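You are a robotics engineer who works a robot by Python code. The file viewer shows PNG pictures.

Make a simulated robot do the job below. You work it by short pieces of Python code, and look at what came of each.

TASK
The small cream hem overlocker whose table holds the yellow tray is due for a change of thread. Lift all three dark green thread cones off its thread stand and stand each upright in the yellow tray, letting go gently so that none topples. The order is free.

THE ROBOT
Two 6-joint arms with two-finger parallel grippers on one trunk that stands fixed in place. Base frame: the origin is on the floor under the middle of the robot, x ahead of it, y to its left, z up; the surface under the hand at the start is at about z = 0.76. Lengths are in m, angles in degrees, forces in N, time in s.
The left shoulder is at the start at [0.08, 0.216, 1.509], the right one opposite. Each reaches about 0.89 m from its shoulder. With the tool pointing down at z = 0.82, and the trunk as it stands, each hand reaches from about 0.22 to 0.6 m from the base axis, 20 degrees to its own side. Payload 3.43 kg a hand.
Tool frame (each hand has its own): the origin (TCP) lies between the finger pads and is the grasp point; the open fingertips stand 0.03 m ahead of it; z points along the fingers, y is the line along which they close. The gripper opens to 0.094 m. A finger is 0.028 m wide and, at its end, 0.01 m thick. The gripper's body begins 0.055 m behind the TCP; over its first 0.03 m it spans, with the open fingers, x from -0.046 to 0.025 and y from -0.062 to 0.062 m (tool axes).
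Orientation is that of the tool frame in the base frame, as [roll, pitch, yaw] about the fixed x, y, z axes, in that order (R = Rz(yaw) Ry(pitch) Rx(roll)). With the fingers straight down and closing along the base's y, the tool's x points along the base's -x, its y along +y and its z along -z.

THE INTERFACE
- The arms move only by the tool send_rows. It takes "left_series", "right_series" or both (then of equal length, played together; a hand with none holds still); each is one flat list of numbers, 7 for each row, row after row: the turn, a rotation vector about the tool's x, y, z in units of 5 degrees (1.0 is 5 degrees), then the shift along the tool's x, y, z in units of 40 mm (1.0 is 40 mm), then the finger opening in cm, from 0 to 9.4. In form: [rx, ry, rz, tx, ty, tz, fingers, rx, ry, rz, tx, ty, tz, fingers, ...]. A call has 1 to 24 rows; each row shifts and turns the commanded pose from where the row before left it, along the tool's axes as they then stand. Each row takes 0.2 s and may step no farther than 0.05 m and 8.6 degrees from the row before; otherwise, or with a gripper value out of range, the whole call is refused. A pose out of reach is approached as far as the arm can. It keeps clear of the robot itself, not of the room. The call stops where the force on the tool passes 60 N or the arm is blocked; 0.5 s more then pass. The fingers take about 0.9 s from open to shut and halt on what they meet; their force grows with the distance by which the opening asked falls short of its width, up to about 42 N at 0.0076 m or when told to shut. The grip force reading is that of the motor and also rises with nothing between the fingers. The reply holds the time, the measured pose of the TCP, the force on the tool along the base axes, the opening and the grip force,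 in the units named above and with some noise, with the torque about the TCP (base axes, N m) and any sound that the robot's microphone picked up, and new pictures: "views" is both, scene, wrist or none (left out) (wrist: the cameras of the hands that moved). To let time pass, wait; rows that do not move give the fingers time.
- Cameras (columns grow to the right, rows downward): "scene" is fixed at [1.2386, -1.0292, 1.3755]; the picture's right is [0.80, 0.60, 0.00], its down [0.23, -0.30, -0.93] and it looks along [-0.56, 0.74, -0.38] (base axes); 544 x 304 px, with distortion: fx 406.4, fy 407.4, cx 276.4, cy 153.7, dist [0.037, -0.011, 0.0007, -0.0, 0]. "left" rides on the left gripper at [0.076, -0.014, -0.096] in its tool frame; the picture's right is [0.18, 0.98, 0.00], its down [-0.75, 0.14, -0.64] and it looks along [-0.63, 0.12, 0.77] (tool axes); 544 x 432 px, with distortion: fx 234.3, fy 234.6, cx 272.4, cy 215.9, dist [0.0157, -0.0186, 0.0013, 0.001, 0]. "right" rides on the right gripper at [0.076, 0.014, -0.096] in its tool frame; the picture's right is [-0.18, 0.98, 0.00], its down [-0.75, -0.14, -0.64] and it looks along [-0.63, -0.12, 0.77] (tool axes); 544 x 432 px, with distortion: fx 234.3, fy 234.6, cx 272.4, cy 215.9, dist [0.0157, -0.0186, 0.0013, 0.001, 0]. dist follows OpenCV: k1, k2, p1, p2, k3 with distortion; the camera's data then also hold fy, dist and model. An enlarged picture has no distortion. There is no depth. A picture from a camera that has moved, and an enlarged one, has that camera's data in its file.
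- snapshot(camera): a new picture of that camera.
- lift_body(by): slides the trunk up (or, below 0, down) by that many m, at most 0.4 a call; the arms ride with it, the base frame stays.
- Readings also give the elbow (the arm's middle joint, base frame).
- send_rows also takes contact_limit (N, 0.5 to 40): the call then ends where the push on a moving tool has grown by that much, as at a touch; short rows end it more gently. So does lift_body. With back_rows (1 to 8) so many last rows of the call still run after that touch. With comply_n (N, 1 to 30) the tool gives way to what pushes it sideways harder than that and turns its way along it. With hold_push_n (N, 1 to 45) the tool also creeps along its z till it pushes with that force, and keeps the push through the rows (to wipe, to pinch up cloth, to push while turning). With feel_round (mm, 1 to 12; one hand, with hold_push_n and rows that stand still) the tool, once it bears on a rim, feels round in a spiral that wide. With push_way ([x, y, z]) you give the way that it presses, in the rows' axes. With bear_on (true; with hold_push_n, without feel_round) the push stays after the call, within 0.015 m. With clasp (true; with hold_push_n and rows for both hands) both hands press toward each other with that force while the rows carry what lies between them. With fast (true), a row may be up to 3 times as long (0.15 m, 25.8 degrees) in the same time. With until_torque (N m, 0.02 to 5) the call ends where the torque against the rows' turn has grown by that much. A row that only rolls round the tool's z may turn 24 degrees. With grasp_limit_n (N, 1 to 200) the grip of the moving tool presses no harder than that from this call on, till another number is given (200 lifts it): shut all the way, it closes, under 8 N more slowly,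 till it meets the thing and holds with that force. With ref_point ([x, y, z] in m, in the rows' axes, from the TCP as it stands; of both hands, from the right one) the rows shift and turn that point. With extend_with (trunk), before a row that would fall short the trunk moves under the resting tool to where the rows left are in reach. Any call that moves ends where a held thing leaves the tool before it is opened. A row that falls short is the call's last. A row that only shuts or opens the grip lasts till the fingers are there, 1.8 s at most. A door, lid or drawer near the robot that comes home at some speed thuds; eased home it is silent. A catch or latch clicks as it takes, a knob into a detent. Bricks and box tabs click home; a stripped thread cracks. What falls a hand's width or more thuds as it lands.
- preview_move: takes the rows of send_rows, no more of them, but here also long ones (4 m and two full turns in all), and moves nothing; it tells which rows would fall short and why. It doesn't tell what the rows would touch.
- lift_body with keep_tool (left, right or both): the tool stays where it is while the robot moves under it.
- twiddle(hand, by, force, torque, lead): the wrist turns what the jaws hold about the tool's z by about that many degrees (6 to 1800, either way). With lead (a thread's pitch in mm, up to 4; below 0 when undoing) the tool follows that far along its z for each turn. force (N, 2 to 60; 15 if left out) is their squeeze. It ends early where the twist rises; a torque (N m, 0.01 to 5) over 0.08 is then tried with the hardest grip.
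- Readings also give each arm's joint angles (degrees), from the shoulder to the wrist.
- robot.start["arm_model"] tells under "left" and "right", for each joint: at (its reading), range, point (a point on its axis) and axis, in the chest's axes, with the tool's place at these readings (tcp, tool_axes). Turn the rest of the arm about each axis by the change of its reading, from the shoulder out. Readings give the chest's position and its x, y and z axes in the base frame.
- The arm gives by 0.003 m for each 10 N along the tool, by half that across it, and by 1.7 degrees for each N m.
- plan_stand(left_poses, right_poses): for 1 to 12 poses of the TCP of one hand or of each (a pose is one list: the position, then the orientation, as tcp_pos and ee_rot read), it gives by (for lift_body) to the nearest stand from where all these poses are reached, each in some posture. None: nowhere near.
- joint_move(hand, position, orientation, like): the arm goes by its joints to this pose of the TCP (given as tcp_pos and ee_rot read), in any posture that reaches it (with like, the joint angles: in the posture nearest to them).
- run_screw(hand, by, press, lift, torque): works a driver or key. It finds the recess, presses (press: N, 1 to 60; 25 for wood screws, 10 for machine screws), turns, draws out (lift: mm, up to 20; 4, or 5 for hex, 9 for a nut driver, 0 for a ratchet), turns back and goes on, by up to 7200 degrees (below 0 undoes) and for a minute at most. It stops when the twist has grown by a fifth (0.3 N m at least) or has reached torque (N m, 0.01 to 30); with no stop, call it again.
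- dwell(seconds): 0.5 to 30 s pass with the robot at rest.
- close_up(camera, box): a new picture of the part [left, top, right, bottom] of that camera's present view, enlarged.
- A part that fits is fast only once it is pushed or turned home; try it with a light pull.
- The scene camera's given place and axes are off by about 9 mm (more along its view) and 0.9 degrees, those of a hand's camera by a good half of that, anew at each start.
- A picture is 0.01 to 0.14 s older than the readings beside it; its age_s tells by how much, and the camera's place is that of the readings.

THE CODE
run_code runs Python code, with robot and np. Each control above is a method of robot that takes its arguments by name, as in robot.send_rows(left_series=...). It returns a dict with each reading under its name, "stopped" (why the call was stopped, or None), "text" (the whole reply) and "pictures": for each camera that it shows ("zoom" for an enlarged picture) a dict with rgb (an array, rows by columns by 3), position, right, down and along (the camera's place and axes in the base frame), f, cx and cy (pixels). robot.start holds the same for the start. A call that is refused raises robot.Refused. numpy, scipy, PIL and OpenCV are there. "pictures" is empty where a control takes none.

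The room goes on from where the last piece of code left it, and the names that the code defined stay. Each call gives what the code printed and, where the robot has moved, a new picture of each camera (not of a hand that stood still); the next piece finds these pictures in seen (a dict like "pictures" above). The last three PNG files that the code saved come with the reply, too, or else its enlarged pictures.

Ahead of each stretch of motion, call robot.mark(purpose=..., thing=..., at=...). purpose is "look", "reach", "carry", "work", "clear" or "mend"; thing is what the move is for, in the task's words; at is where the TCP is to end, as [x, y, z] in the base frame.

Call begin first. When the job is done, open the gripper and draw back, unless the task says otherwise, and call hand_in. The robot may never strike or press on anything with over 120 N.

Request:
begin()

```text
The code runs in /workdir/runs/start0.
time: 0.0
left_tcp_pos: [0.5858, 0.2574, 1.0968]
left_ee_rot: [-180.0, 0.0, 180.0]
left_contact_force: [-0.5, -1.0, 1.1]
left_torque: [-0.03, -0.04, -0.02]
left_gripper_width: 0.0944
left_grasp_force: 0.0
left_joint angles: [4.8, 27.6, 0.0, 86.8, 0.0, -114.4, -4.8]
left_elbow: [0.282, 0.2314, 1.2048]
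right_tcp_pos: [0.6043, -0.2097, 1.0662]
right_ee_rot: [-179.9, 0.1, 179.9]
right_contact_force: [-0.1, 0.0, 0.0]
right_torque: [-0.01, -0.01, -0.01]
right_gripper_width: 0.094
right_grasp_force: 0.0
right_joint angles: [-0.6, 29.1, 0.0, 78.7, 0.0, -107.8, 0.6]
right_elbow: [0.2892, -0.2147, 1.2105]
trunk travel left (down, up): [-0.84, 0.0]
chest position: [-0.0002, 0.0011, 1.5084]
chest axes: [[1.0, 0.0, -0.0003], [0.0, 1.0, 0.0], [0.0003, 0.0, 1.0]]
at 0 s; pictures: scene, right, left
```

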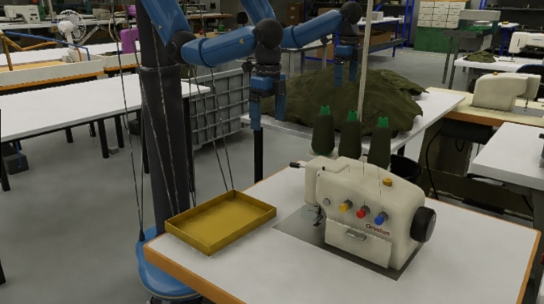

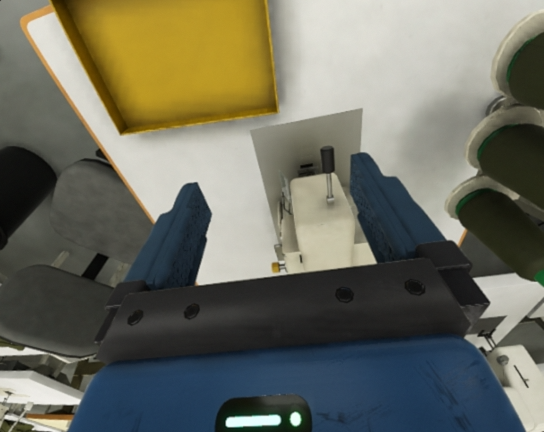

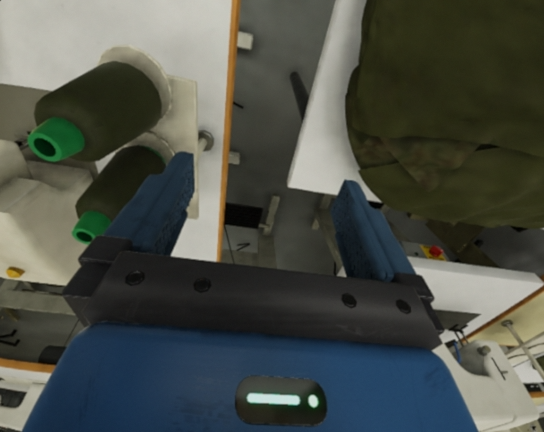

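```python
import numpy as np, cv2, json
from PIL import Image
st=robot.start
print(st.keys())
for k,p in st['pictures'].items():
    print(k,{a:(b if a!='rgb' else b.shape) for a,b in p.items()})
print(json.dumps(st['arm_model'],default=str))
z1=robot.close_up(camera='scene',box=[290,80,420,190])
z2=robot.close_up(camera='scene',box=[150,170,300,270])
z3=robot.close_up(camera='scene',box=[270,0,480,180])
print(z1['text'])
print({a:(b if a!='rgb' else b.shape) for a,b in z1['pictures']['zoom'].items()})
```

```text
dict_keys(['stopped', 'text', 'time', 'left_tcp_pos', 'left_ee_rot', 'left_contact_force', 'left_torque', 'left_gripper_width', 'left_grasp_force', 'left_joint angles', 'left_elbow', 'right_tcp_pos', 'right_ee_rot', 'right_contact_force', 'right_torque', 'right_gripper_width', 'right_grasp_force', 'right_joint angles', 'right_elbow', 'trunk travel left (down, up)', 'chest position', 'chest axes', 'pictures', 'arm_model'])
scene {'position': array([ 1.2386, -1.0292,  1.3755]), 'right': array([0.7998, 0.6003, 0.    ]), 'down': array([ 0.2255, -0.3005, -0.9267]), 'along': array([-0.5563,  0.7412, -0.3757]), 'f': 406.4, 'cx': 276.4, 'cy': 153.7, 'fy': 407.4, 'dist': array([ 0.037 , -0.011 ,  0.0007, -0.    ,  0.    ]), 'model': 'radial', 'age_s': 0.06, 'rgb': (304, 544, 3)}
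right {'position': array([ 0.5258, -0.1947,  1.1627]), 'right': array([1.848e-01, 9.828e-01, 7.000e-04]), 'down': array([ 0.7531, -0.1421,  0.6423]), 'along': array([ 0.6314, -0.1181, -0.7664]), 'f': 234.3, 'cx': 272.4, 'cy': 215.9, 'fy': 234.6, 'dist': array([ 0.0157, -0.0186,  0.0013,  0.001 ,  0.    ]), 'model': 'radial', 'age_s': 0.032, 'rgb': (432, 544, 3)}
left {'position': array([0.5077, 0.2447, 1.1936]), 'right': array([-1.839e-01,  9.830e-01, -5.000e-04]), 'down': array([0.7539, 0.1414, 0.6416]), 'along': array([ 0.6307,  0.1176, -0.7671]), 'f': 234.3, 'cx': 272.4, 'cy': 215.9, 'fy': 234.6, 'dist': array([ 0.0157, -0.0186,  0.0013,  0.001 ,  0.    ]), 'model': 'radial', 'age_s': 0.019, 'rgb': (432, 544, 3)}
{"left": {"at": [4.82, 27.61, 0.0, 86.84, 0.0, -114.45, -4.82], "range": [[-107.0, 107.0], [-66.0, 124.0], [0.0, 0.0], [2.0, 147.0], [-164.0, 164.0], [-115.0, 115.0], [-172.0, 172.0]], "point": [[0.0795, 0.2156, 0.1021], [0.0796, 0.2156, 0.0002], [0.1298, 0.2198, -0.0961], [0.2797, 0.2325, -0.3037], [0.3872, 0.2415, -0.2953], [0.583, 0.2581, -0.2059], [0.583, 0.2581, -0.2759]], "axis": [[-0.0003, 0.0, 1.0], [0.084, -0.9965, 0.0], [0.0, 0.0, 0.0], [0.084, -0.9965, 0.0], [-0.907, -0.0765, -0.4142], [0.084, -0.9965, 0.0], [-0.0003, -0.0001, 1.0]], "slides": [false, false, false, false, false, false, false], "tcp": [0.5831, 0.2581, -0.4109], "tool_axes": [[-1.0, -0.0001, -0.0003], [-0.0001, 1.0, 0.0001], [0.0003, 0.0001, -1.0]]}, "right": {"at": [-0.62, 29.13, 0.0, 78.7, 0.0, -107.82, 0.62], "range": [[-107.0, 107.0], [-66.0, 124.0], [0.0, 0.0], [2.0, 147.0], [-164.0, 164.0], [-115.0, 115.0], [-172.0, 172.0]], "point": [[0.0795, -0.2156, 0.1021], [0.0796, -0.2156, 0.0002], [0.1325, -0.2151, -0.0947], [0.2884, -0.2134, -0.2983], [0.3965, -0.2122, -0.3024], [0.602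, -0.21, -0.2362], [0.602, -0.21, -0.3062]], "axis": [[0.0003, 0.0, -1.0], [0.0108, -0.9999, 0.0], [0.0, 0.0, 0.0], [0.0108, -0.9999, 0.0], [0.9519, 0.0103, 0.3064], [0.0108, -0.9999, 0.0], [0.0004, 0.0, -1.0]], "slides": [false, false, false, false, false, false, false], "tcp": [0.6021, -0.21, -0.4412], "tool_axes": [[-1.0, 0.0, -0.0004], [0.0, 1.0, 0.0], [0.0004, 0.0, -1.0]]}}
2.80 times; it has an f, cx and cy of its own
{'position': array([ 1.2386, -1.0292,  1.3755]), 'right': array([0.7998, 0.6003, 0.    ]), 'down': array([ 0.2255, -0.3005, -0.9267]), 'along': array([-0.5563,  0.7412, -0.3757]), 'f': 1138.2, 'cx': 52.7, 'cy': 205.7, 'age_s': 0.06, 'rgb': (307, 544, 3)}
at 0 s; pictures: 002_zoom.png, 003_zoom.png, 004_zoom.png
```

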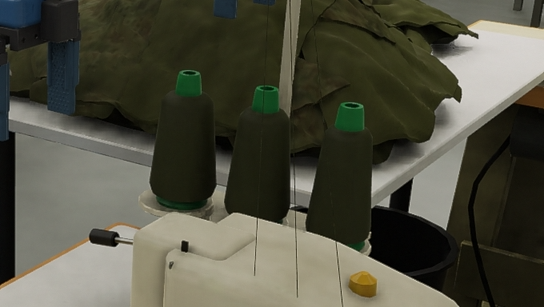

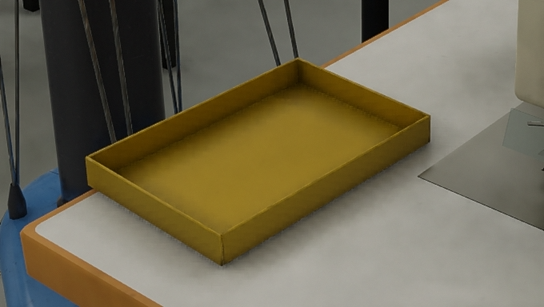

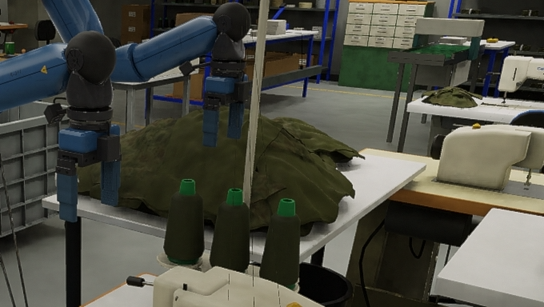

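```python
Z={}
Z['s_top']=robot.close_up(camera='scene',box=[320,0,420,70])['pictures']['zoom']
Z['s_mid']=robot.close_up(camera='scene',box=[305,85,405,145])['pictures']['zoom']
Z['l_c']=robot.close_up(camera='left',box=[0,20,260,260])['pictures']['zoom']
```

```text
at 0 s; pictures: 005_zoom.png, 006_zoom.png, 007_zoom.png
```

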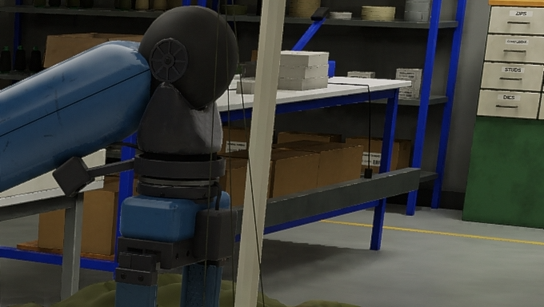

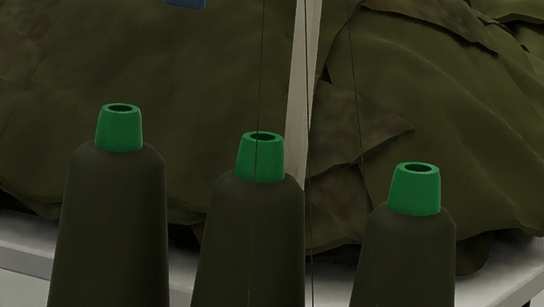

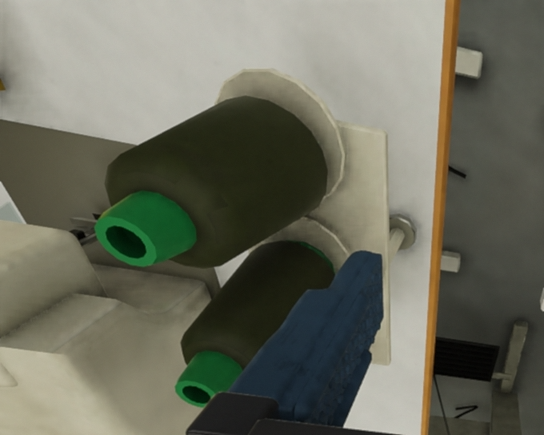

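```python
Z['r_c']=robot.close_up(camera='right',box=[380,0,544,300])['pictures']['zoom']
Z['r_t']=robot.close_up(camera='right',box=[20,0,300,170])['pictures']['zoom']
Z['s_c']=z1['pictures']['zoom'];Z['s_t']=z2['pictures']['zoom'];Z['s_w']=z3['pictures']['zoom']
Z['s_m']=robot.close_up(camera='scene',box=[270,140,460,290])['pictures']['zoom']
for k,p in Z.items(): print(k,p['f'],p['cx'],p['cy'],p['rgb'].shape)
```

```text
s_top 1795.2 -139.4 674.1 (307, 544, 3)
s_mid 2085.9 -130.3 351.5 (307, 544, 3)
l_c 397.4 515.3 359.7 (435, 544, 3)
r_c 316.6 133.3 320.5 (435, 544, 3)
r_t 425.9 493.8 441.8 (435, 544, 3)
s_c 1138.2 52.7 205.7 (307, 544, 3)
s_t 1255.6 430.1 -50.1 (307, 544, 3)
s_w 698.1 104.1 262.1 (307, 544, 3)
s_m 837.8 90.6 28.1 (307, 544, 3)
at 0 s; pictures: 008_zoom.png, 009_zoom.png, 010_zoom.png
```

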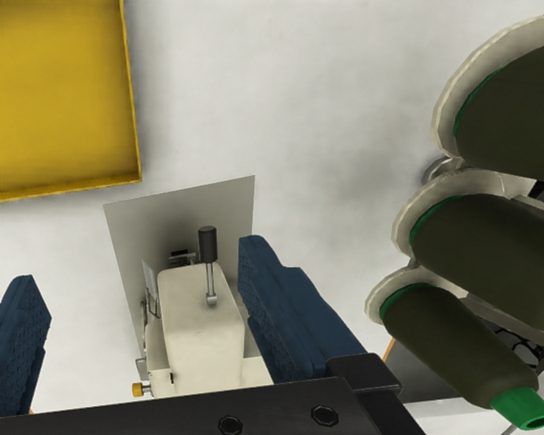

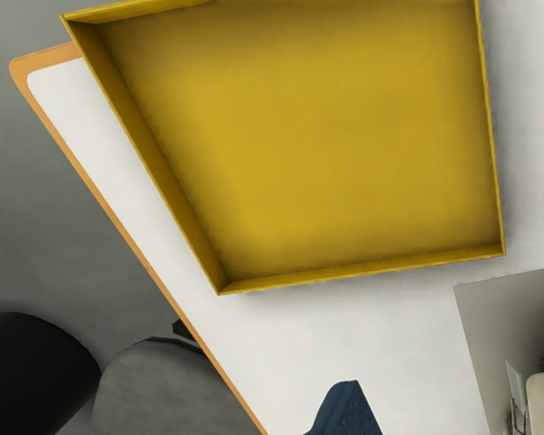

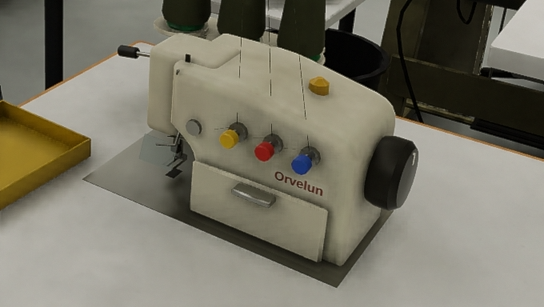

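```python
def ray(p,u,v):
    if 'dist' in p:
        K=np.array([[p['f'],0,p['cx']],[0,p.get('fy',p['f']),p['cy']],[0,0,1]])
        x,y=cv2.undistortPoints(np.array([[[u,v]]],float),K,np.array(p['dist']))[0,0]
    else:
        x,y=(u-p['cx'])/p['f'],(v-p['cy'])/p['f']
    d=p['right']*x+p['down']*y+p['along']
    return np.array(p['position'],float),d/np.linalg.norm(d)
def tri(*obs):
    A=np.zeros((3,3));b=np.zeros(3);rs=[ray(*o) for o in obs]
    for o,d in rs:
        M=np.eye(3)-np.outer(d,d);A+=M;b+=M@o
    X=np.linalg.solve(A,b)
    return X.round(4),[round(float(np.linalg.norm(np.cross(X-o,d))),4) for o,d in rs]
def onz(p,u,v,z):
    o,d=ray(p,u,v);return (o+d*(z-o[2])/d[2]).round(4)
def proj(p,X):
    X=np.atleast_2d(X)-p['position']
    c=np.stack([X@p['right'],X@p['down'],X@p['along']],1)
    if 'dist' in p:
        K=np.array([[p['f'],0,p['cx']],[0,p.get('fy',p['f']),p['cy']],[0,0,1]])
        return cv2.projectPoints(c,np.zeros(3),np.zeros(3),K,np.array(p['dist']))[0][:,0]
    return np.stack([c[:,0]/c[:,2]*p['f']+p['cx'],c[:,1]/c[:,2]*p['f']+p['cy']],1)
S={'A':(119,107),'B':(261,136),'C':(417,167)}
for k,s in S.items():
    for l in [(125,241),(195,392)]:
        print(k,l,tri((Z['s_mid'],*s),(Z['l_c'],*l)))
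print('C',tri((Z['s_mid'],417,167),(Z['r_c'],535,425)))
# tray
for a,b in [((221,234),(218,294)),((430,116),(506,255)),((87,157),(61,15))]:
    print(tri((Z['s_t'],*a),(Z['r_t'],*b)))
print(onz(Z['s_t'],298,59,0.795))
print('plate',tri((Z['s_t'],417,177),(Z['r_t'],454,286)))
print('table corner',tri((Z['s_t'],35,230),(Z['r_t'],28,74)))
```

```text
A (125, 241) (array([0.6051, 0.0859, 1.0256]), [0.006, 0.006])
A (195, 392) (array([0.6356, 0.0969, 1.0433]), [0.0411, 0.0411])
B (125, 241) (array([0.6542, 0.0895, 1.012 ]), [0.0374, 0.0374])
B (195, 392) (array([0.7008, 0.0875, 1.0247]), [0.0043, 0.0043])
C (125, 241) (array([0.7104, 0.0835, 0.9976]), [0.0828, 0.0828])
C (195, 392) (array([0.772 , 0.0708, 1.0059]), [0.0332, 0.0332])
C (array([0.802 , 0.0734, 1.0255]), [0.0, 0.0])
(array([ 0.6139, -0.4602,  0.7969]), [0.0063, 0.0063])
(array([ 0.6288, -0.208 ,  0.7958]), [0.0055, 0.0055])
(array([ 0.4403, -0.4521,  0.7974]), [0.0061, 0.0061])
[ 0.4486 -0.1997  0.795 ]
plate (array([ 0.655 , -0.2612,  0.7665]), [0.0061, 0.0061])
table corner (array([ 0.4546, -0.5212,  0.7663]), [0.0062, 0.0062])
at 0 s; pictures: none, as the robot has not moved
```

```python
def zoom(name,cam,box):
    Z[name]=robot.close_up(camera=cam,box=box)['pictures']['zoom'];return Z[name]
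def save(p,name,scale=2,gamma=0.7,pts=None):
    im=(255*(p['rgb']/255.)**gamma).astype(np.uint8)
    im=cv2.resize(im,None,fx=scale,fy=scale,interpolation=cv2.INTER_CUBIC)
    if pts is not None:
        for u,v in proj(p,pts):
            if abs(u)<5000 and abs(v)<5000: cv2.circle(im,(int(round((u+.5)*scale-.5)),int(round((v+.5)*scale-.5))),1,(255,0,0),-1)
    Image.fromarray(im).save(name+'.png')
save(zoom('s_A','scene',[290,100,360,170]),'a')
save(zoom('s_th','scene',[325,0,415,50]),'b')
save(zoom('s_th2','scene',[325,135,415,200]),'c')
```

```text
at 0 s; pictures: a.png, b.png, c.png
```

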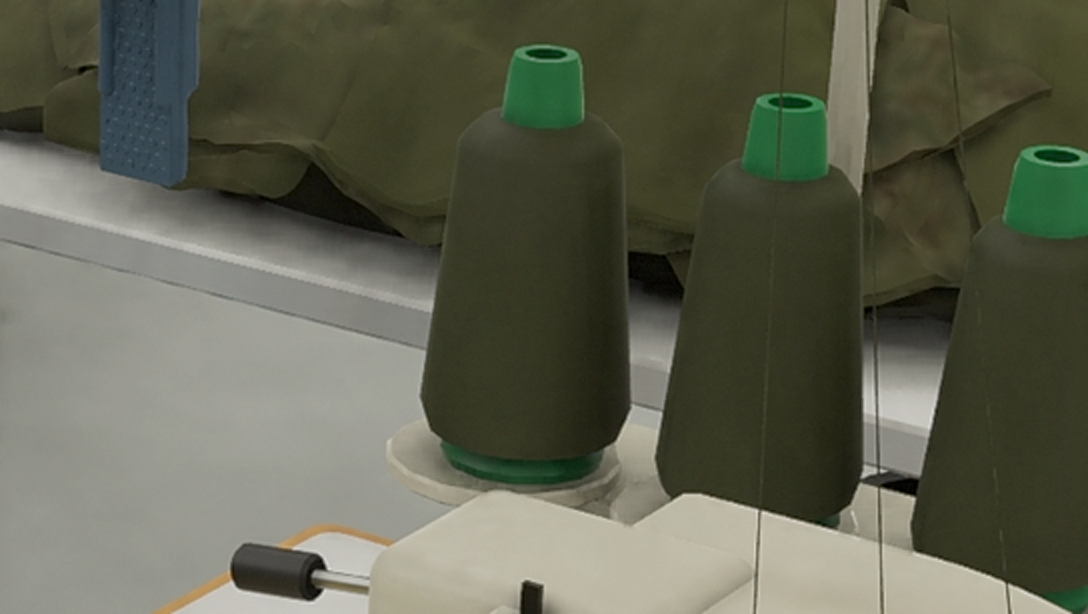

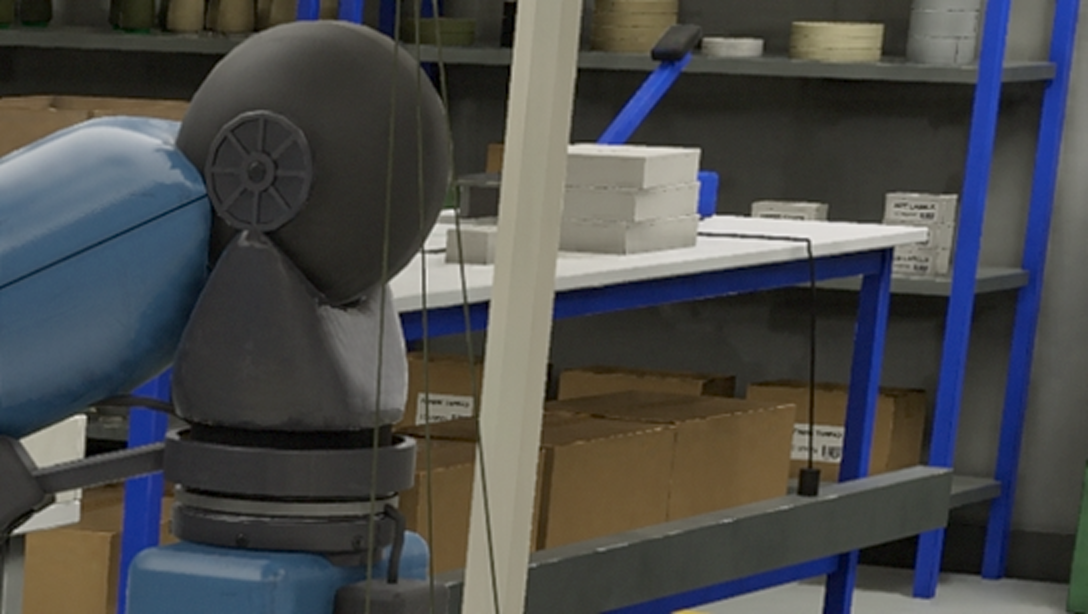

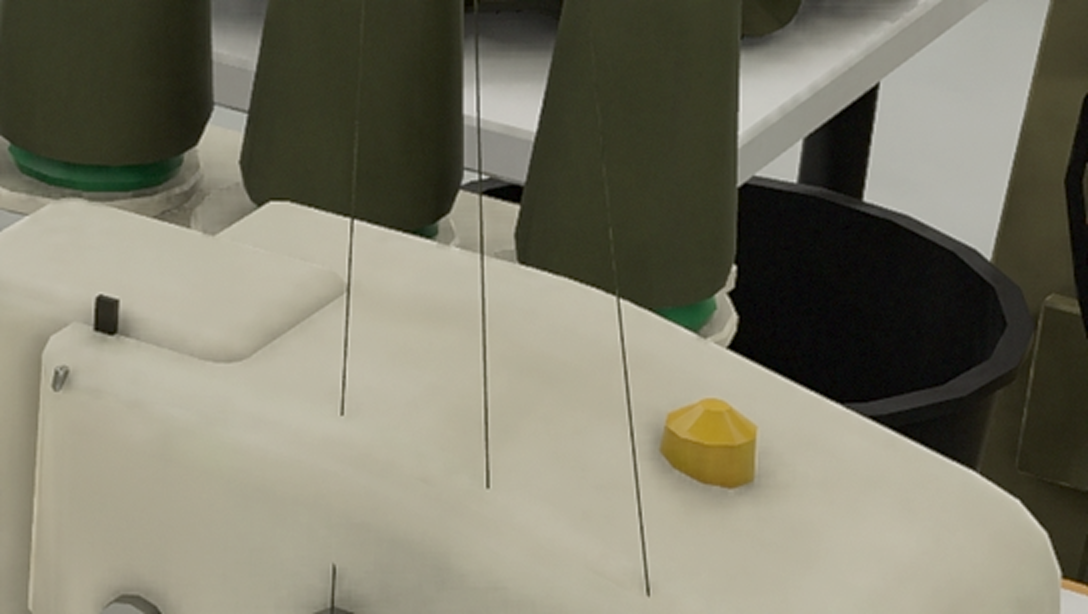

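```python
from scipy.spatial.transform import Rotation as Rot, Slerp
def pose(r,h='right'):
    return np.array(r[h+'_tcp_pos'],float),Rot.from_euler('xyz',r[h+'_ee_rot'],degrees=True).as_matrix()
P0,R0=pose(st)
tips=np.array([[sx*0.014,sy*yy,0.03] for sx in(-1,1) for sy in(-1,1) for yy in (0.047,0.057)])
W=tips@R0.T+P0
save(zoom('r_f1','right',[150,165,240,245]),'a',pts=W,gamma=0.55)
save(zoom('r_f2','right',[330,140,420,220]),'b',pts=W,gamma=0.55)
save(zoom('s_h','scene',[215,35,315,135]),'c',pts=W,gamma=0.6)
pr=st['pictures']['right']
print('cam in tool',R0.T@(pr['position']-P0),R0.T@pr['right'],R0.T@pr['down'],R0.T@pr['along'])
for k in ['s_A','s_th','s_th2','r_f1','r_f2','s_h']: print(k,Z[k]['f'],Z[k]['cx'],Z[k]['cy'])
print('lever',tri((Z['s_c'],93,236),(Z['r_c'],207,229)))
print('mast base',onz(Z['l_c'],401,233,0.765))
print('other table',onz(st['pictures']['left'],289,186,0.76),onz(st['pictures']['left'],334,0,0.76),onz(st['pictures']['left'],346,100,0.8))
print('yellow cap',tri((Z['s_c'],363,280),(st['pictures']['left'],15,271)))
print(proj(st['pictures']['scene'],np.array([[0.605,0.086,1.35],[0.7,0.08,1.35],[0.8,0.073,1.35]])))
```

```text
cam in tool [ 0.07835752  0.01469428 -0.0966627 ] [-0.18308535  0.98311888 -0.00209632] [-0.75446674 -0.14190389 -0.64073749] [-0.63026658 -0.1156581   0.76770422]
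s_A 1789.0 58.1 235.5
s_th 2472.5 -294.5 930.8
s_th2 1926.1 -170.3 88.4
r_f1 1276.2 693.0 276.9
r_f2 1277.6 -285.4 412.7
s_h 1255.6 307.0 364.8
lever (array([ 0.6406, -0.1584,  0.9165]), [0.0041, 0.0041])
mast base [0.7032 0.152  0.765 ]
other table [0.7741 0.3311 0.76  ] [0.4712 0.3229 0.76  ] [0.5808 0.3738 0.8   ]
yellow cap (array([ 0.918 , -0.142 ,  0.9411]), [0.0039, 0.0039])
[[332.32110675  -2.80389703]
 [361.35606191  -2.43924121]
 [395.27746564  -2.06385275]]
at 0 s; pictures: a.png, b.png, c.png
```

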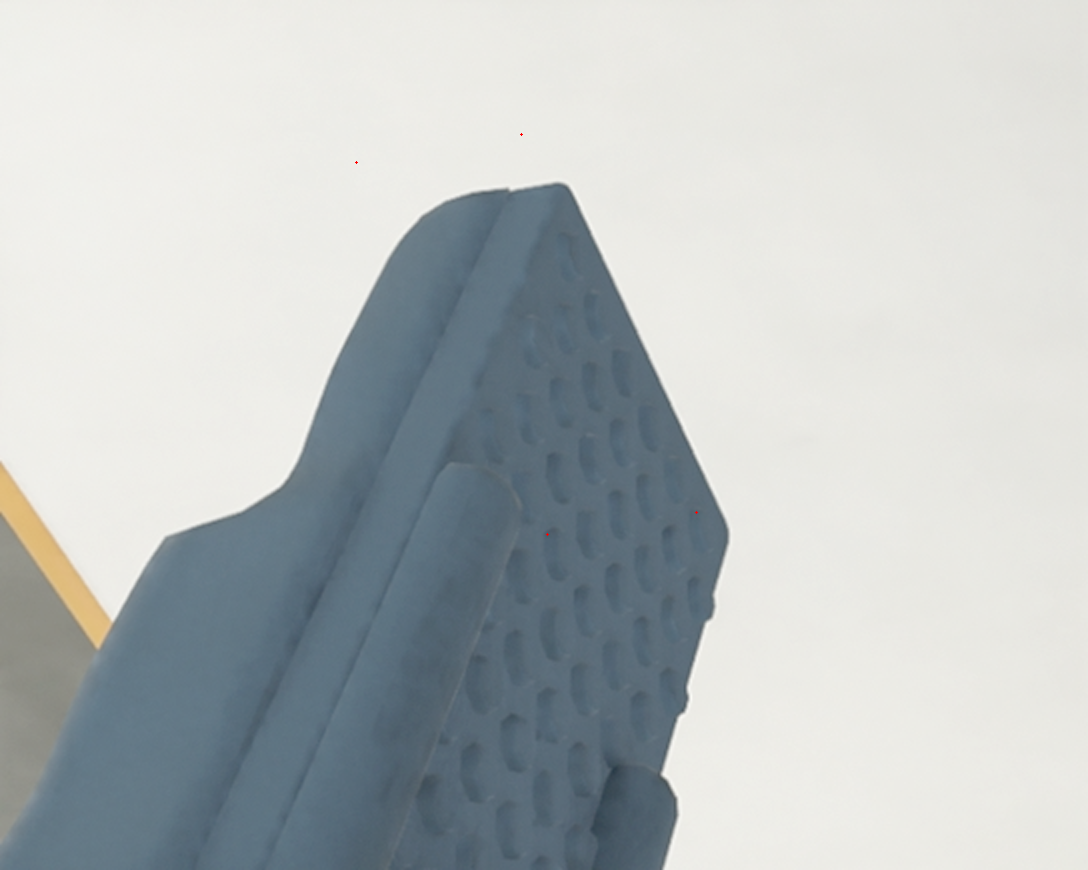

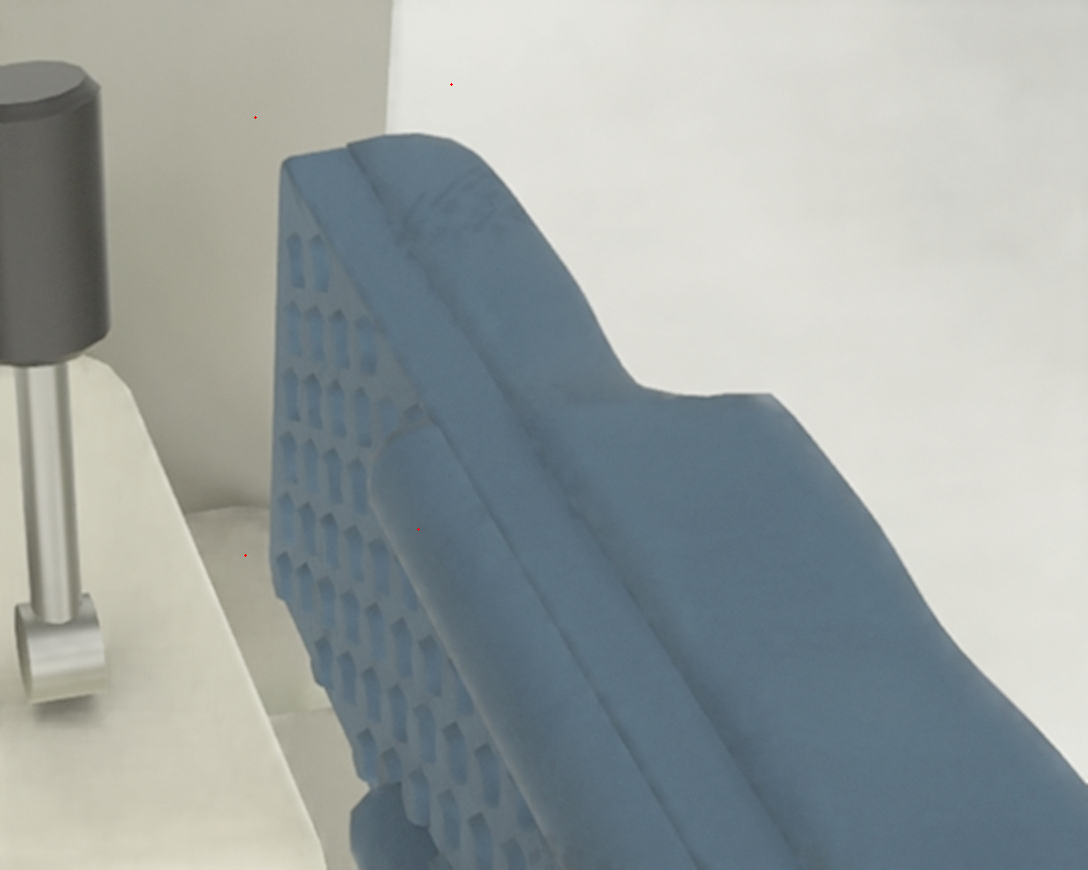

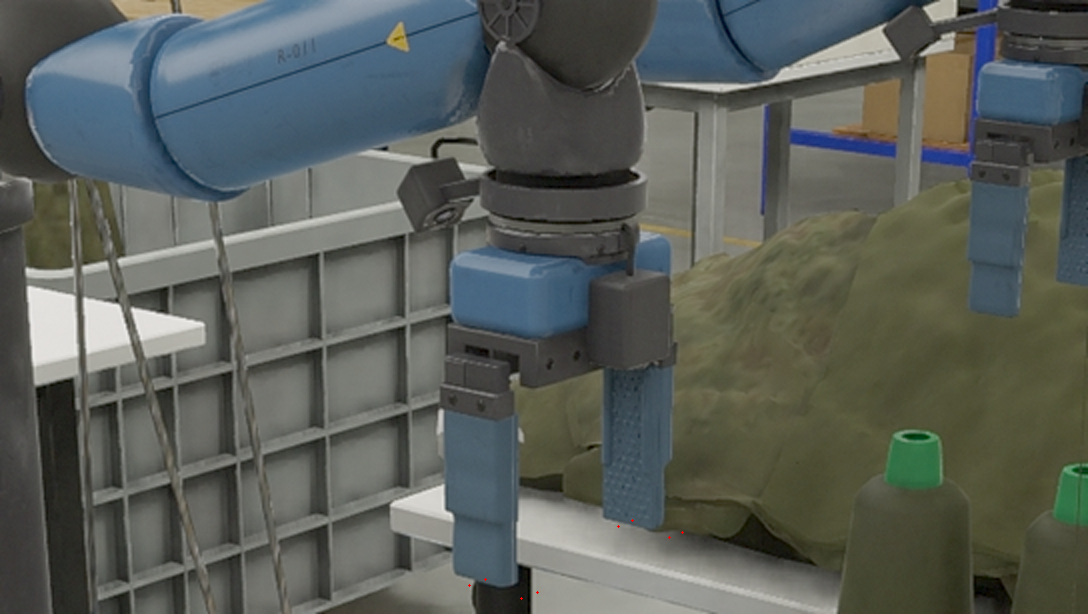

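```python
from scipy.optimize import least_squares
def h2(u,v): return ((u+.5)/2-.5,(v+.5)/2-.5)
def corr(p,e):
    q=dict(p);M=np.stack([p['right'],p['down'],p['along']],1)
    q['position']=p['position']+M@e[:3];M2=M@Rot.from_rotvec(e[3:]).as_matrix()
    q['right'],q['down'],q['along']=M2.T;return q
PL,RL=pose(st,'left')
pl=st['pictures']['left'];ps=st['pictures']['scene']
# (cam, picture, uv, point name or xyz, sigma in mrad)
OBS=[]
def fp(P,R,x,y): return P+R@np.array([x,y,0.03])
w=0.013
OBS+=[('right',Z['r_f1'],h2(567,182),fp(P0,R0,w,-.047),6),('right',Z['r_f1'],h2(729,530),fp(P0,R0,-w,-.047),6),
('right',Z['r_f2'],h2(282,158),fp(P0,R0,w,.047),6),('right',Z['r_f2'],h2(271,585),fp(P0,R0,-w,.047),6),
('scene',Z['s_h'],h2(455,575),fp(P0,R0,w,-.056),1.5),('scene',Z['s_h'],h2(505,589),fp(P0,R0,-w,-.056),1.5),
('scene',Z['s_h'],h2(603,519),fp(P0,R0,w,.047),1.5),('scene',Z['s_h'],h2(650,530),fp(P0,R0,-w,.047),1.5),
('scene',Z['s_h'],h2(970,310),fp(PL,RL,w,-.056),1.5),('scene',Z['s_h'],h2(1012,319),fp(PL,RL,-w,-.056),1.5),
('left',Z['l_c'],(382,254),fp(PL,RL,w,-.047),8),('left',pl,(346,180),fp(PL,RL,w,.047),8),
('scene',Z['s_mid'],(119,107),'A',.7),('scene',Z['s_mid'],(261,136),'B',.7),('scene',Z['s_mid'],(417,167),'C',.7),
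('left',Z['l_c'],(125,241),'A',3),('left',Z['l_c'],(195,392),'B',3),('right',Z['r_c'],(537,426),'C',10),
('scene',Z['s_t'],(221,234),'t1',1),('right',Z['r_t'],(218,294),'t1',3),
('scene',Z['s_t'],(430,116),'t2',1),('right',Z['r_t'],(506,255),'t2',3),
('scene',Z['s_t'],(86,157),'t3',1),('right',Z['r_t'],(61,15),'t3',3),
('scene',Z['s_t'],(417,177),'pl',1),('right',Z['r_t'],(454,286),'pl',3),
('scene',Z['s_c'],(93,236),'lev',2),('right',Z['r_f2'],h2(38,82),'lev',3),
('scene',Z['s_c'],(363,280),'cap',3),('left',pl,(15,271),'cap',10)]
CAMS=['scene','right','left']
def ba():
    names=sorted({o[3] for o in OBS if isinstance(o[3],str)})
    X0=[tri(*[(o[1],*o[2]) for o in OBS if isinstance(o[3],str) and o[3]==n])[0] for n in names]
    def f(x):
        r=[]
        for i,c in enumerate(CAMS):
            s=np.array([.006,.006,.01,.01,.01,.01])*(1 if c=='scene' else .55);r+=list(x[6*i:6*i+6]/s)
        for c,p,uv,n,s in OBS:
            i=CAMS.index(c);q=corr(p,x[6*i:6*i+6])
            X=x[18+3*names.index(n):][:3] if isinstance(n,str) else n
            r+=list((proj(q,X)[0]-uv)/p['f']*1000/s)
        return np.array(r)
    s=least_squares(f,np.r_[np.zeros(18),np.ravel(X0)],loss='soft_l1',x_scale=.01)
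    E={c:s.x[6*i:6*i+6] for i,c in enumerate(CAMS)};PT={n:s.x[18+3*i:21+3*i] for i,n in enumerate(names)}
    print('rms',np.sqrt(np.mean(s.fun**2)).round(2),'max',np.abs(s.fun).max().round(2))
    for c in E: print(c,(E[c][:3]*1000).round(1),np.degrees(E[c][3:]).round(2))
    for n in PT: print(n,PT[n].round(4))
    return E,PT
E,PT=ba()
print('t4',onz(corr(Z['s_t'],E['scene']),298,59,PT['t2'][2]))
# cone profile
q=corr(Z['s_A'],E['scene']);A=PT['A']
def prof(q,A,u,v):
    o,d=ray(q,u,v);t=((A-o)[:2]@d[:2])/(d[:2]@d[:2]);X=o+t*d
    return round(float(np.linalg.norm((X-A)[:2])),4),round(float(X[2]),4)
for uv in [(513,53),(580,55),(502,112),(585,117),(458,145),(624,155),(421,398),(630,408),(441,448),(603,456),(387,452)]: print(uv,prof(q,A,*h2(*uv)))
```

```text
rms 0.32 max 1.06
scene [ 1.3  4.7 -0.4] [ 0.09  0.35 -0.37]
right [-2.  -1.5 -1.5] [0.03 0.   0.11]
left [ 0.4 -0.8 -3.7] [ 0.03 -0.07  0.01]
A [0.6091 0.0853 1.0248]
B [0.7073 0.0843 1.0237]
C [0.8084 0.0798 1.0242]
cap [ 0.9247 -0.147   0.9414]
lev [ 0.6438 -0.1546  0.9111]
pl [ 0.6584 -0.2594  0.7621]
t1 [ 0.6162 -0.4588  0.7936]
t2 [ 0.632  -0.2057  0.791 ]
t3 [ 0.4418 -0.4498  0.7946]
t4 [ 0.4564 -0.1938  0.791 ]
(513, 53) (0.012, 1.024)
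(580, 55) (0.0124, 1.0243)
(502, 112) (0.0149, 1.0015)
(585, 117) (0.0155, 1.0009)
(458, 145) (0.0305, 0.9883)
(624, 155) (0.0306, 0.9872)
(421, 398) (0.0402, 0.8876)
(630, 408) (0.0389, 0.888)
(441, 448) (0.0317, 0.8674)
(603, 456) (0.0299, 0.8677)
(387, 452) (0.0523, 0.8651)
at 0 s; pictures: none, as the robot has not moved
```

```python
def ori(tilt,yaw):
    t=np.radians(tilt)
    R=np.array([[-np.cos(t),0,np.sin(t)],[0,1,0],[-np.sin(t),0,-np.cos(t)]])
    return Rot.from_euler('z',yaw,degrees=True).as_matrix()@R
AM=st['arm_model']['right']
def fk(q,chest):
    T=np.eye(4);pts=[]
    for i in range(7):
        a=np.array(AM['axis'][i]);p=np.array(AM['point'][i]);pts.append(T[:3,:3]@p+T[:3,3]+chest)
        R=Rot.from_rotvec(a*np.radians(q[i]-AM['at'][i])).as_matrix()
        M=np.eye(4);M[:3,:3]=R;M[:3,3]=p-R@p;T=T@M
    return T[:3,:3]@np.array(AM['tcp'])+T[:3,3]+chest,T[:3,:3]@np.array(AM['tool_axes']).T,np.array(pts)
def ik(P,R,cz,q0=None):
    idx=[0,1,3,4,5,6];q=np.array(q0 if q0 is not None else [0,30,0,60,0,-45,0],float);ch=np.array([0,0,cz])
    def f(x):
        q[idx]=x;p,r,_=fk(q,ch);return np.r_[(p-P)*1000,np.degrees(Rot.from_matrix(r.T@R).as_rotvec())*3]
    rg=np.array(AM['range'])[idx]
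    s=least_squares(f,q[idx].copy(),bounds=(rg[:,0],rg[:,1]));q[idx]=s.x
    return q.round(1),round(float(np.linalg.norm(s.fun)),1),fk(q,ch)[2][[3,5]].round(3).tolist()
def grasp(X,tilt,yaw,z=0.975,z0=0.007):
    R=ori(tilt,yaw);return np.array([X[0],X[1],z])-z0*R[:,2],R
for n,t,y,cz in [('A',50,30,1.508),('B',50,48,1.33),('C',50,22,1.33),('C',55,22,1.33),('C',50,22,1.30)]:
    P,R=grasp(PT[n],t,y)
    print(n,t,y,cz,ik(P,R,cz),'\n   up',ik(P+[0,0,.16],R,cz),'\n   pre',ik(P-0.09*R[:,2],R,cz))
for X in [(0.57,-0.33),(0.50,-0.395),(0.507,-0.255)]:
    P,R=grasp(X,50,-3,z=0.874);print(X,ik(P,R,1.33))
P,R=grasp(PT['C'],50,22)
print(robot.plan_stand(right_poses=[list(P)+list(Rot.from_matrix(R).as_euler('xyz',degrees=True))])['text'])
# mast
o,d=ray(corr(Z['s_th'],E['scene']),*h2(497,600))
print('mast base',onz(corr(Z['l_c'],E['left']),401,233,0.765),[ (o+d*(y-o[1])/d[1]).round(4) for y in (0.14,0.15,0.16)], 'dia',62/2/Z['s_th']['f']*1.25)
print('machine',[onz(corr(Z['l_c'],E['left']),u,v,z) for u,v,z in [(70,232,.92),(90,297,.93),(205,283,.85),(205,283,.8)]])
```

```text
A 50 30 1.508 (array([-29.5,  15.4,   0. ,  70.9,   0.7, -36.3,  -0.9]), 0.0, [[0.195, -0.151, 1.169], [0.468, 0.004, 1.111]]) 
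   up (array([-29.5,  17.2,   0. ,  97.4,   0.5, -64.6,  -0.5]), 0.0, [[0.204, -0.146, 1.173], [0.468, 0.004, 1.271]]) 
   pre (array([-29.4,   3.4,   0. ,  96.9,   0.6, -50.3,  -0.8]), 0.0, [[0.131, -0.187, 1.149], [0.409, -0.03, 1.169]])
B 50 48 1.33 (array([-19.1,  34.3,   0. ,  73. ,  24.5, -63.4, -31.1]), 0.0, [[0.302, -0.139, 1.052], [0.599, -0.036, 1.111]]) 
   up (array([-19.1,  44.5,   0. ,  85. ,  21.9, -83.8, -22.1]), 0.0, [[0.345, -0.124, 1.098], [0.599, -0.036, 1.271]]) 
   pre (array([-15.2,  28. ,   0. ,  94.8,  25. , -79. , -27.7]), 0.0, [[0.276, -0.163, 1.028], [0.552, -0.088, 1.169]])
C 50 22 1.33 (array([-22.1,  51. ,   0. ,  42.2,  -0.1, -43.1,   0.1]), 0.0, [[0.362, -0.101, 1.131], [0.658, 0.019, 1.111]]) 
   up (array([-22.1,  56.7,   0. ,  59.8,  -0.1, -66.5,   0.1]), 0.0, [[0.379, -0.094, 1.162], [0.658, 0.019, 1.271]]) 
   pre (array([-22.1,  37.9,   0. ,  77.3,  -0.1, -65.2,   0.1]), 0.0, [[0.313, -0.121, 1.067], [0.594, -0.007, 1.169]])
C 55 22 1.33 (array([-22.1,  47.8,   0. ,  45.6,  -0.1, -38.4,   0.1]), 0.0, [[0.352, -0.105, 1.114], [0.647, 0.015, 1.097]]) 
   up (array([-22.1,  53.5,   0. ,  63.7,  -0.1, -62.2,   0.1]), 0.0, [[0.37, -0.098, 1.144], [0.647, 0.015, 1.257]]) 
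   pre (array([-22.1,  34.2,   0. ,  80.1,  -0.1, -59.3,   0.1]), 0.0, [[0.297, -0.128, 1.051], [0.579, -0.013, 1.148]])
C 50 22 1.3 (array([-22.1,  50.9,   0. ,  47.8,  -0.1, -48.6,   0.1]), 0.0, [[0.362, -0.101, 1.1], [0.658, 0.019, 1.111]]) 
   up (array([-22.1,  59.1,   0. ,  60.7,  -0.1, -69.8,   0.1]), 0.0, [[0.385, -0.092, 1.146], [0.658, 0.019, 1.271]]) 
   pre (array([-22.1,  39.8,   0. ,  79.7,  -0.1, -69.4,   0.1]), 0.0, [[0.321, -0.118, 1.045], [0.594, -0.007, 1.169]])
(0.57, -0.33) (array([ 17.9,  -1.4,   0. , 105.8,  13.7, -56.2, -17.4]), 0.0, [[0.106, -0.224, 0.967], [0.408, -0.322, 1.01]])
(0.5, -0.395) (array([ 33.5,  -6.9,   0. , 111.5,  26.2, -61.5, -34. ]), 0.0, [[0.074, -0.212, 0.966], [0.338, -0.387, 1.01]])
(0.507, -0.255) (array([  6.6, -13.7,   0. , 117.7,   3.4, -54.1,  -4.4]), 0.0, [[0.03, -0.21, 0.969], [0.345, -0.247, 1.01]])
by: -0.4
mast base [0.7011 0.1508 0.765 ] [array([0.707 , 0.14  , 1.2044]), array([0.7024, 0.15  , 1.203 ]), array([0.6979, 0.16  , 1.2016])] dia 0.015672396359959557
machine [array([ 0.6731, -0.048 ,  0.92  ]), array([ 0.7216, -0.0492,  0.93  ]), array([ 0.7487, -0.0191,  0.85  ]), array([ 0.7839, -0.0572,  0.8   ])]
at 0 s; pictures: scene
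```

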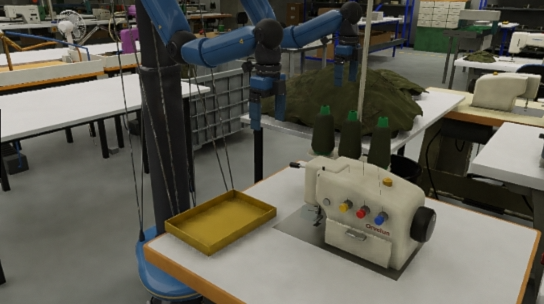

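```python
def rows_of(poses,P,R,g):
    out=[];g=np.broadcast_to(g,(len(poses),))
    for (p,r),gi in zip(poses,g):
        out+=list(np.degrees(Rot.from_matrix(R.T@r).as_rotvec())/5)+list(R.T@(p-P)/0.04)+[float(gi)];P,R=p,r
    return [float(x) for x in out]
def ease(n,a=0.25,b=0.25):
    t=(np.arange(n)+.5)/n;v=np.minimum(1,np.minimum(t/max(a,1e-6),(1-t)/max(b,1e-6)));v=np.sin(v*np.pi/2);return np.cumsum(v)/v.sum()
def bez(C,m=400):
    from math import comb
    C=np.array(C,float);t=np.linspace(0,1,m)[:,None];k=len(C)-1
    return sum(comb(k,i)*t**i*(1-t)**(k-i)*C[i] for i in range(k+1))
def along(line,Ra,Rb,n,r0=0,r1=1,a=.25,b=.25):
    L=np.r_[0,np.cumsum(np.linalg.norm(np.diff(line,axis=0),axis=1))];sl=Slerp([0,1],Rot.from_matrix([Ra,Rb]));out=[]
    for s in ease(n,a,b):
        u=float(np.clip((s-r0)/(r1-r0),0,1));u=0.5*u+0.5*u*u*(3-2*u)
        out.append((np.array([np.interp(s*L[-1],L,line[:,i]) for i in range(3)]),sl(u).as_matrix()))
    return out
def box(x,y,z,s=0.005):
    g=[np.linspace(a,b,max(2,int(abs(b-a)/s)+1)) for a,b in (x,y,z)]
    return np.stack(np.meshgrid(*g),-1).reshape(-1,3)
def hand(g):
    h=g/200;B=[]
    for s in(-1,1):
        B+=[box((-.014,.014),(s*h,s*(h+.01)),(0,.03),.003),box((-.015,.015),(s*h,s*(h+.015)),(-.055,0),.003)]
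    B+=[box((-.025,.025),(-.062,.062),(-.11,-.055)),box((-.046,-.025),(-.03,.03),(-.11,-.055)),box((-.04,.04),(-.04,.04),(-.25,-.11),.01),box((.06,.105),(-.008,.036),(-.13,-.082))]
    return np.vstack(B)
def d_cone(W,c):   # c: base centre
    r=np.linalg.norm(W[:,:2]-c[:2],axis=1);z=W[:,2]-c[2]
    zz=np.linspace(0,.16,65);rr=np.interp(zz,[0,.012,.024,.124,.136,.137,.16],[.031,.033,.04,.0305,.022,.0155,.012])
    return np.sqrt(np.maximum(r[:,None]-rr,0)**2+(z[:,None]-zz)**2).min()
def d_rod(W,c,r,top):
    return np.sqrt(np.maximum(np.linalg.norm(W[:,:2]-np.array(c[:2]),axis=1)-r,0)**2+np.maximum(W[:,2]-top,0)**2).min()
def d_box(W,lo,hi): return np.linalg.norm(np.maximum(0,np.maximum(np.array(lo)-W,W-np.array(hi))),axis=1).min()
CONES={n:np.r_[PT[n][:2],0.864] for n in 'ABC'};PINTOP=0.995;MAST=[0.702,0.151]
def clear(poses,g,skip=()):
    res={};g=np.broadcast_to(g,(len(poses),))
    for (p,r),gi in zip(poses,g):
        W=hand(gi)@r.T+p;d={n:d_cone(W,c) for n,c in CONES.items() if n not in skip}
        d.update({'pin'+n:d_rod(W,PT[n],.005,PINTOP) for n in 'ABC'})
        d['mast']=d_rod(W,MAST,.009,1.6);d['machine']=d_box(W,[.66,-.24,.7],[1.02,-.045,.945]);d['lever']=d_box(W,[.635,-.17,.89],[.7,-.14,.925])
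        for k,v in d.items(): res[k]=min(res.get(k,9),round(float(v),3))
    return res
GA,RA=grasp(PT['A'],50,30)
preA=GA-0.095*RA[:,2]
path=along(bez([P0,[0.56,-0.15,1.09],preA-0.08*RA[:,2],preA]),R0,RA,14,0,0.92)
print(preA,clear(path,9.4))
rw=rows_of(path,P0,R0,9.4);a=np.array(rw).reshape(-1,7);print(np.linalg.norm(a[:,:3],axis=1).max()*5,np.linalg.norm(a[:,3:6],axis=1).max()*.04)
print(robot.preview_move(right_series=rw)['text'])
print('A',clear([(GA,RA)],9.0))
P,R=grasp(PT['C'],50,22)
print(robot.preview_move(right_series=rows_of([(preA,RA),(P,R)],P0,R0,9.4))['text'])
for t in (55,60,65):
    P,R=grasp(PT['C'],t,22)
    print(t,robot.plan_stand(right_poses=[list(P)+list(Rot.from_matrix(R).as_euler('xyz',degrees=True))])['text'])
for y in (0,10,25,40,45,50,55,60): print('B',y,clear([grasp(PT['B'],50,y,z0=.01)],8.4,'A'))
```

```text
[0.54140922 0.04624585 1.04056434] {'A': 0.053, 'B': 0.11, 'C': 0.196, 'pinA': 0.071, 'pinB': 0.131, 'pinC': 0.219, 'mast': 0.155, 'machine': 0.103, 'lever': 0.115}
6.819603443458582 0.025291607878833028
every row is in reach
A {'A': 0.011, 'B': 0.026, 'C': 0.119, 'pinA': 0.04, 'pinB': 0.053, 'pinC': 0.147, 'mast': 0.084, 'machine': 0.082, 'lever': 0.164}
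right hand would fall short: row 2 (row 2: the arm is stretched; short by 0.058 m and 1.0 degrees; the last pose is in reach with the trunk moved by -0.15 m; with extend_with the robot looks for a place from which the rows are in reach)
55 by: -0.4
60 by: -0.4
65 by: -0.4
B 0 {'B': 0.008, 'C': 0.053, 'pinA': 0.006, 'pinB': 0.037, 'pinC': 0.08, 'mast': 0.001, 'machine': 0.076, 'lever': 0.173}
B 10 {'B': 0.008, 'C': 0.045, 'pinA': 0.008, 'pinB': 0.037, 'pinC': 0.072, 'mast': 0.002, 'machine': 0.074, 'lever': 0.168}
B 25 {'B': 0.008, 'C': 0.033, 'pinA': 0.014, 'pinB': 0.037, 'pinC': 0.06, 'mast': 0.002, 'machine': 0.069, 'lever': 0.158}
B 40 {'B': 0.008, 'C': 0.021, 'pinA': 0.005, 'pinB': 0.037, 'pinC': 0.048, 'mast': 0.006, 'machine': 0.064, 'lever': 0.133}
B 45 {'B': 0.008, 'C': 0.017, 'pinA': 0.004, 'pinB': 0.037, 'pinC': 0.045, 'mast': 0.01, 'machine': 0.052, 'lever': 0.121}
B 50 {'B': 0.008, 'C': 0.015, 'pinA': 0.01, 'pinB': 0.037, 'pinC': 0.042, 'mast': 0.014, 'machine': 0.041, 'lever': 0.109}
B 55 {'B': 0.008, 'C': 0.013, 'pinA': 0.017, 'pinB': 0.037, 'pinC': 0.04, 'mast': 0.018, 'machine': 0.029, 'lever': 0.099}
B 60 {'B': 0.008, 'C': 0.012, 'pinA': 0.023, 'pinB': 0.037, 'pinC': 0.039, 'mast': 0.022, 'machine': 0.018, 'lever': 0.092}
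at 0 s; pictures: scene
```

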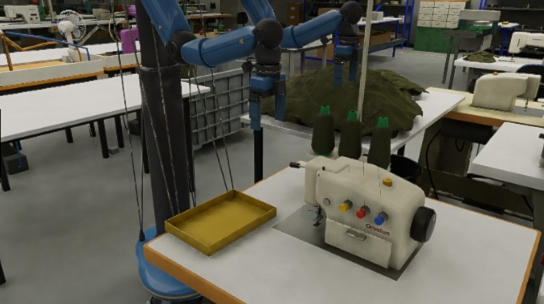

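```python
def show(r):
    print('stopped',r['stopped'],'t',r['time'])
    for k in ['right_tcp_pos','right_ee_rot','right_contact_force','right_torque','right_gripper_width','right_grasp_force','right_joint angles','left_tcp_pos','left_contact_force','chest position']: print(' ',k,r.get(k))
    for l in r['text'].split('\n'):
        if not l.startswith(('left_','right_','time','chest','trunk')): print(' >',l)
robot.mark(purpose='reach',thing='nearest dark green thread cone',at=GA.round(3).tolist())
r=robot.send_rows(right_series=rw);show(r)
CMD=path[-1];print(CMD[0],Rot.from_matrix(CMD[1]).as_euler('xyz',degrees=True))
```

```text
stopped None t 3.4
  right_tcp_pos [0.541, 0.0475, 1.0403]
  right_ee_rot [179.7, 50.3, -150.2]
  right_contact_force [-1.0, 1.0, -0.2]
  right_torque [-0.02, 0.04, -0.01]
  right_gripper_width 0.094
  right_grasp_force 0.1
  right_joint angles [-29.5, 2.6, 0.0, 98.3, 0.8, -50.8, -0.8]
  left_tcp_pos [0.5859, 0.2573, 1.0965]
  left_contact_force [0.6, 0.3, 0.1]
  chest position [-0.0005, 0.001, 1.5084]
 > right joints allow a turn about the tool's z of: [170.0, -170.0]
[0.54140922 0.04624585 1.04056434] [ 180.   50. -150.]
at 3 s; pictures: scene, right
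```

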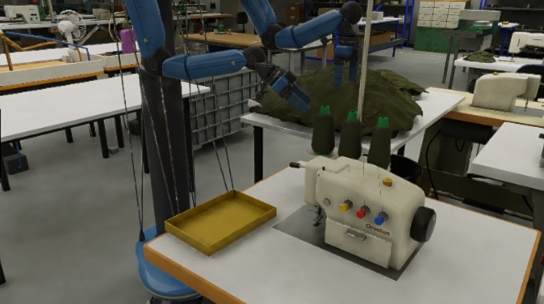

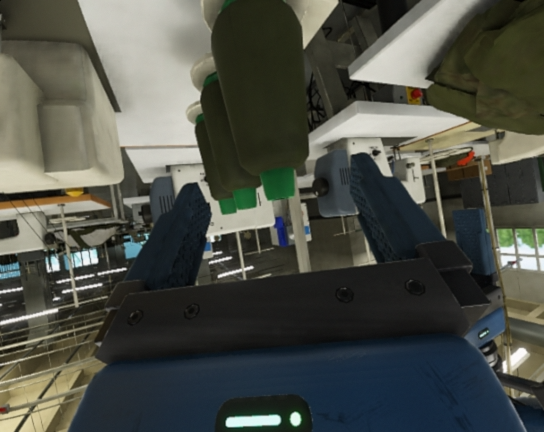

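```python
def ring(c,r,z,n=24):
    a=np.linspace(0,2*np.pi,n,endpoint=False);return np.c_[c[0]+r*np.cos(a),c[1]+r*np.sin(a),np.full(n,z)]
def conepts(c): return np.vstack([ring(c,.012,c[2]+.16),ring(c,.0305,c[2]+.124),ring(c,.0395,c[2]+.024),ring(c,.03,c[2])])
p=zoom('r_preA','right',[205,140,325,235])
pts=np.vstack([conepts(c) for c in CONES.values()]+[np.array([[*MAST,z] for z in np.arange(.9,1.2,.01)])])
save(corr(p,E['right']),'a',pts=pts)
p=zoom('r_preA2','right',[140,0,400,230]);save(corr(p,E['right']),'b',pts=pts)
```

```text
at 3 s; pictures: a.png, b.png
```

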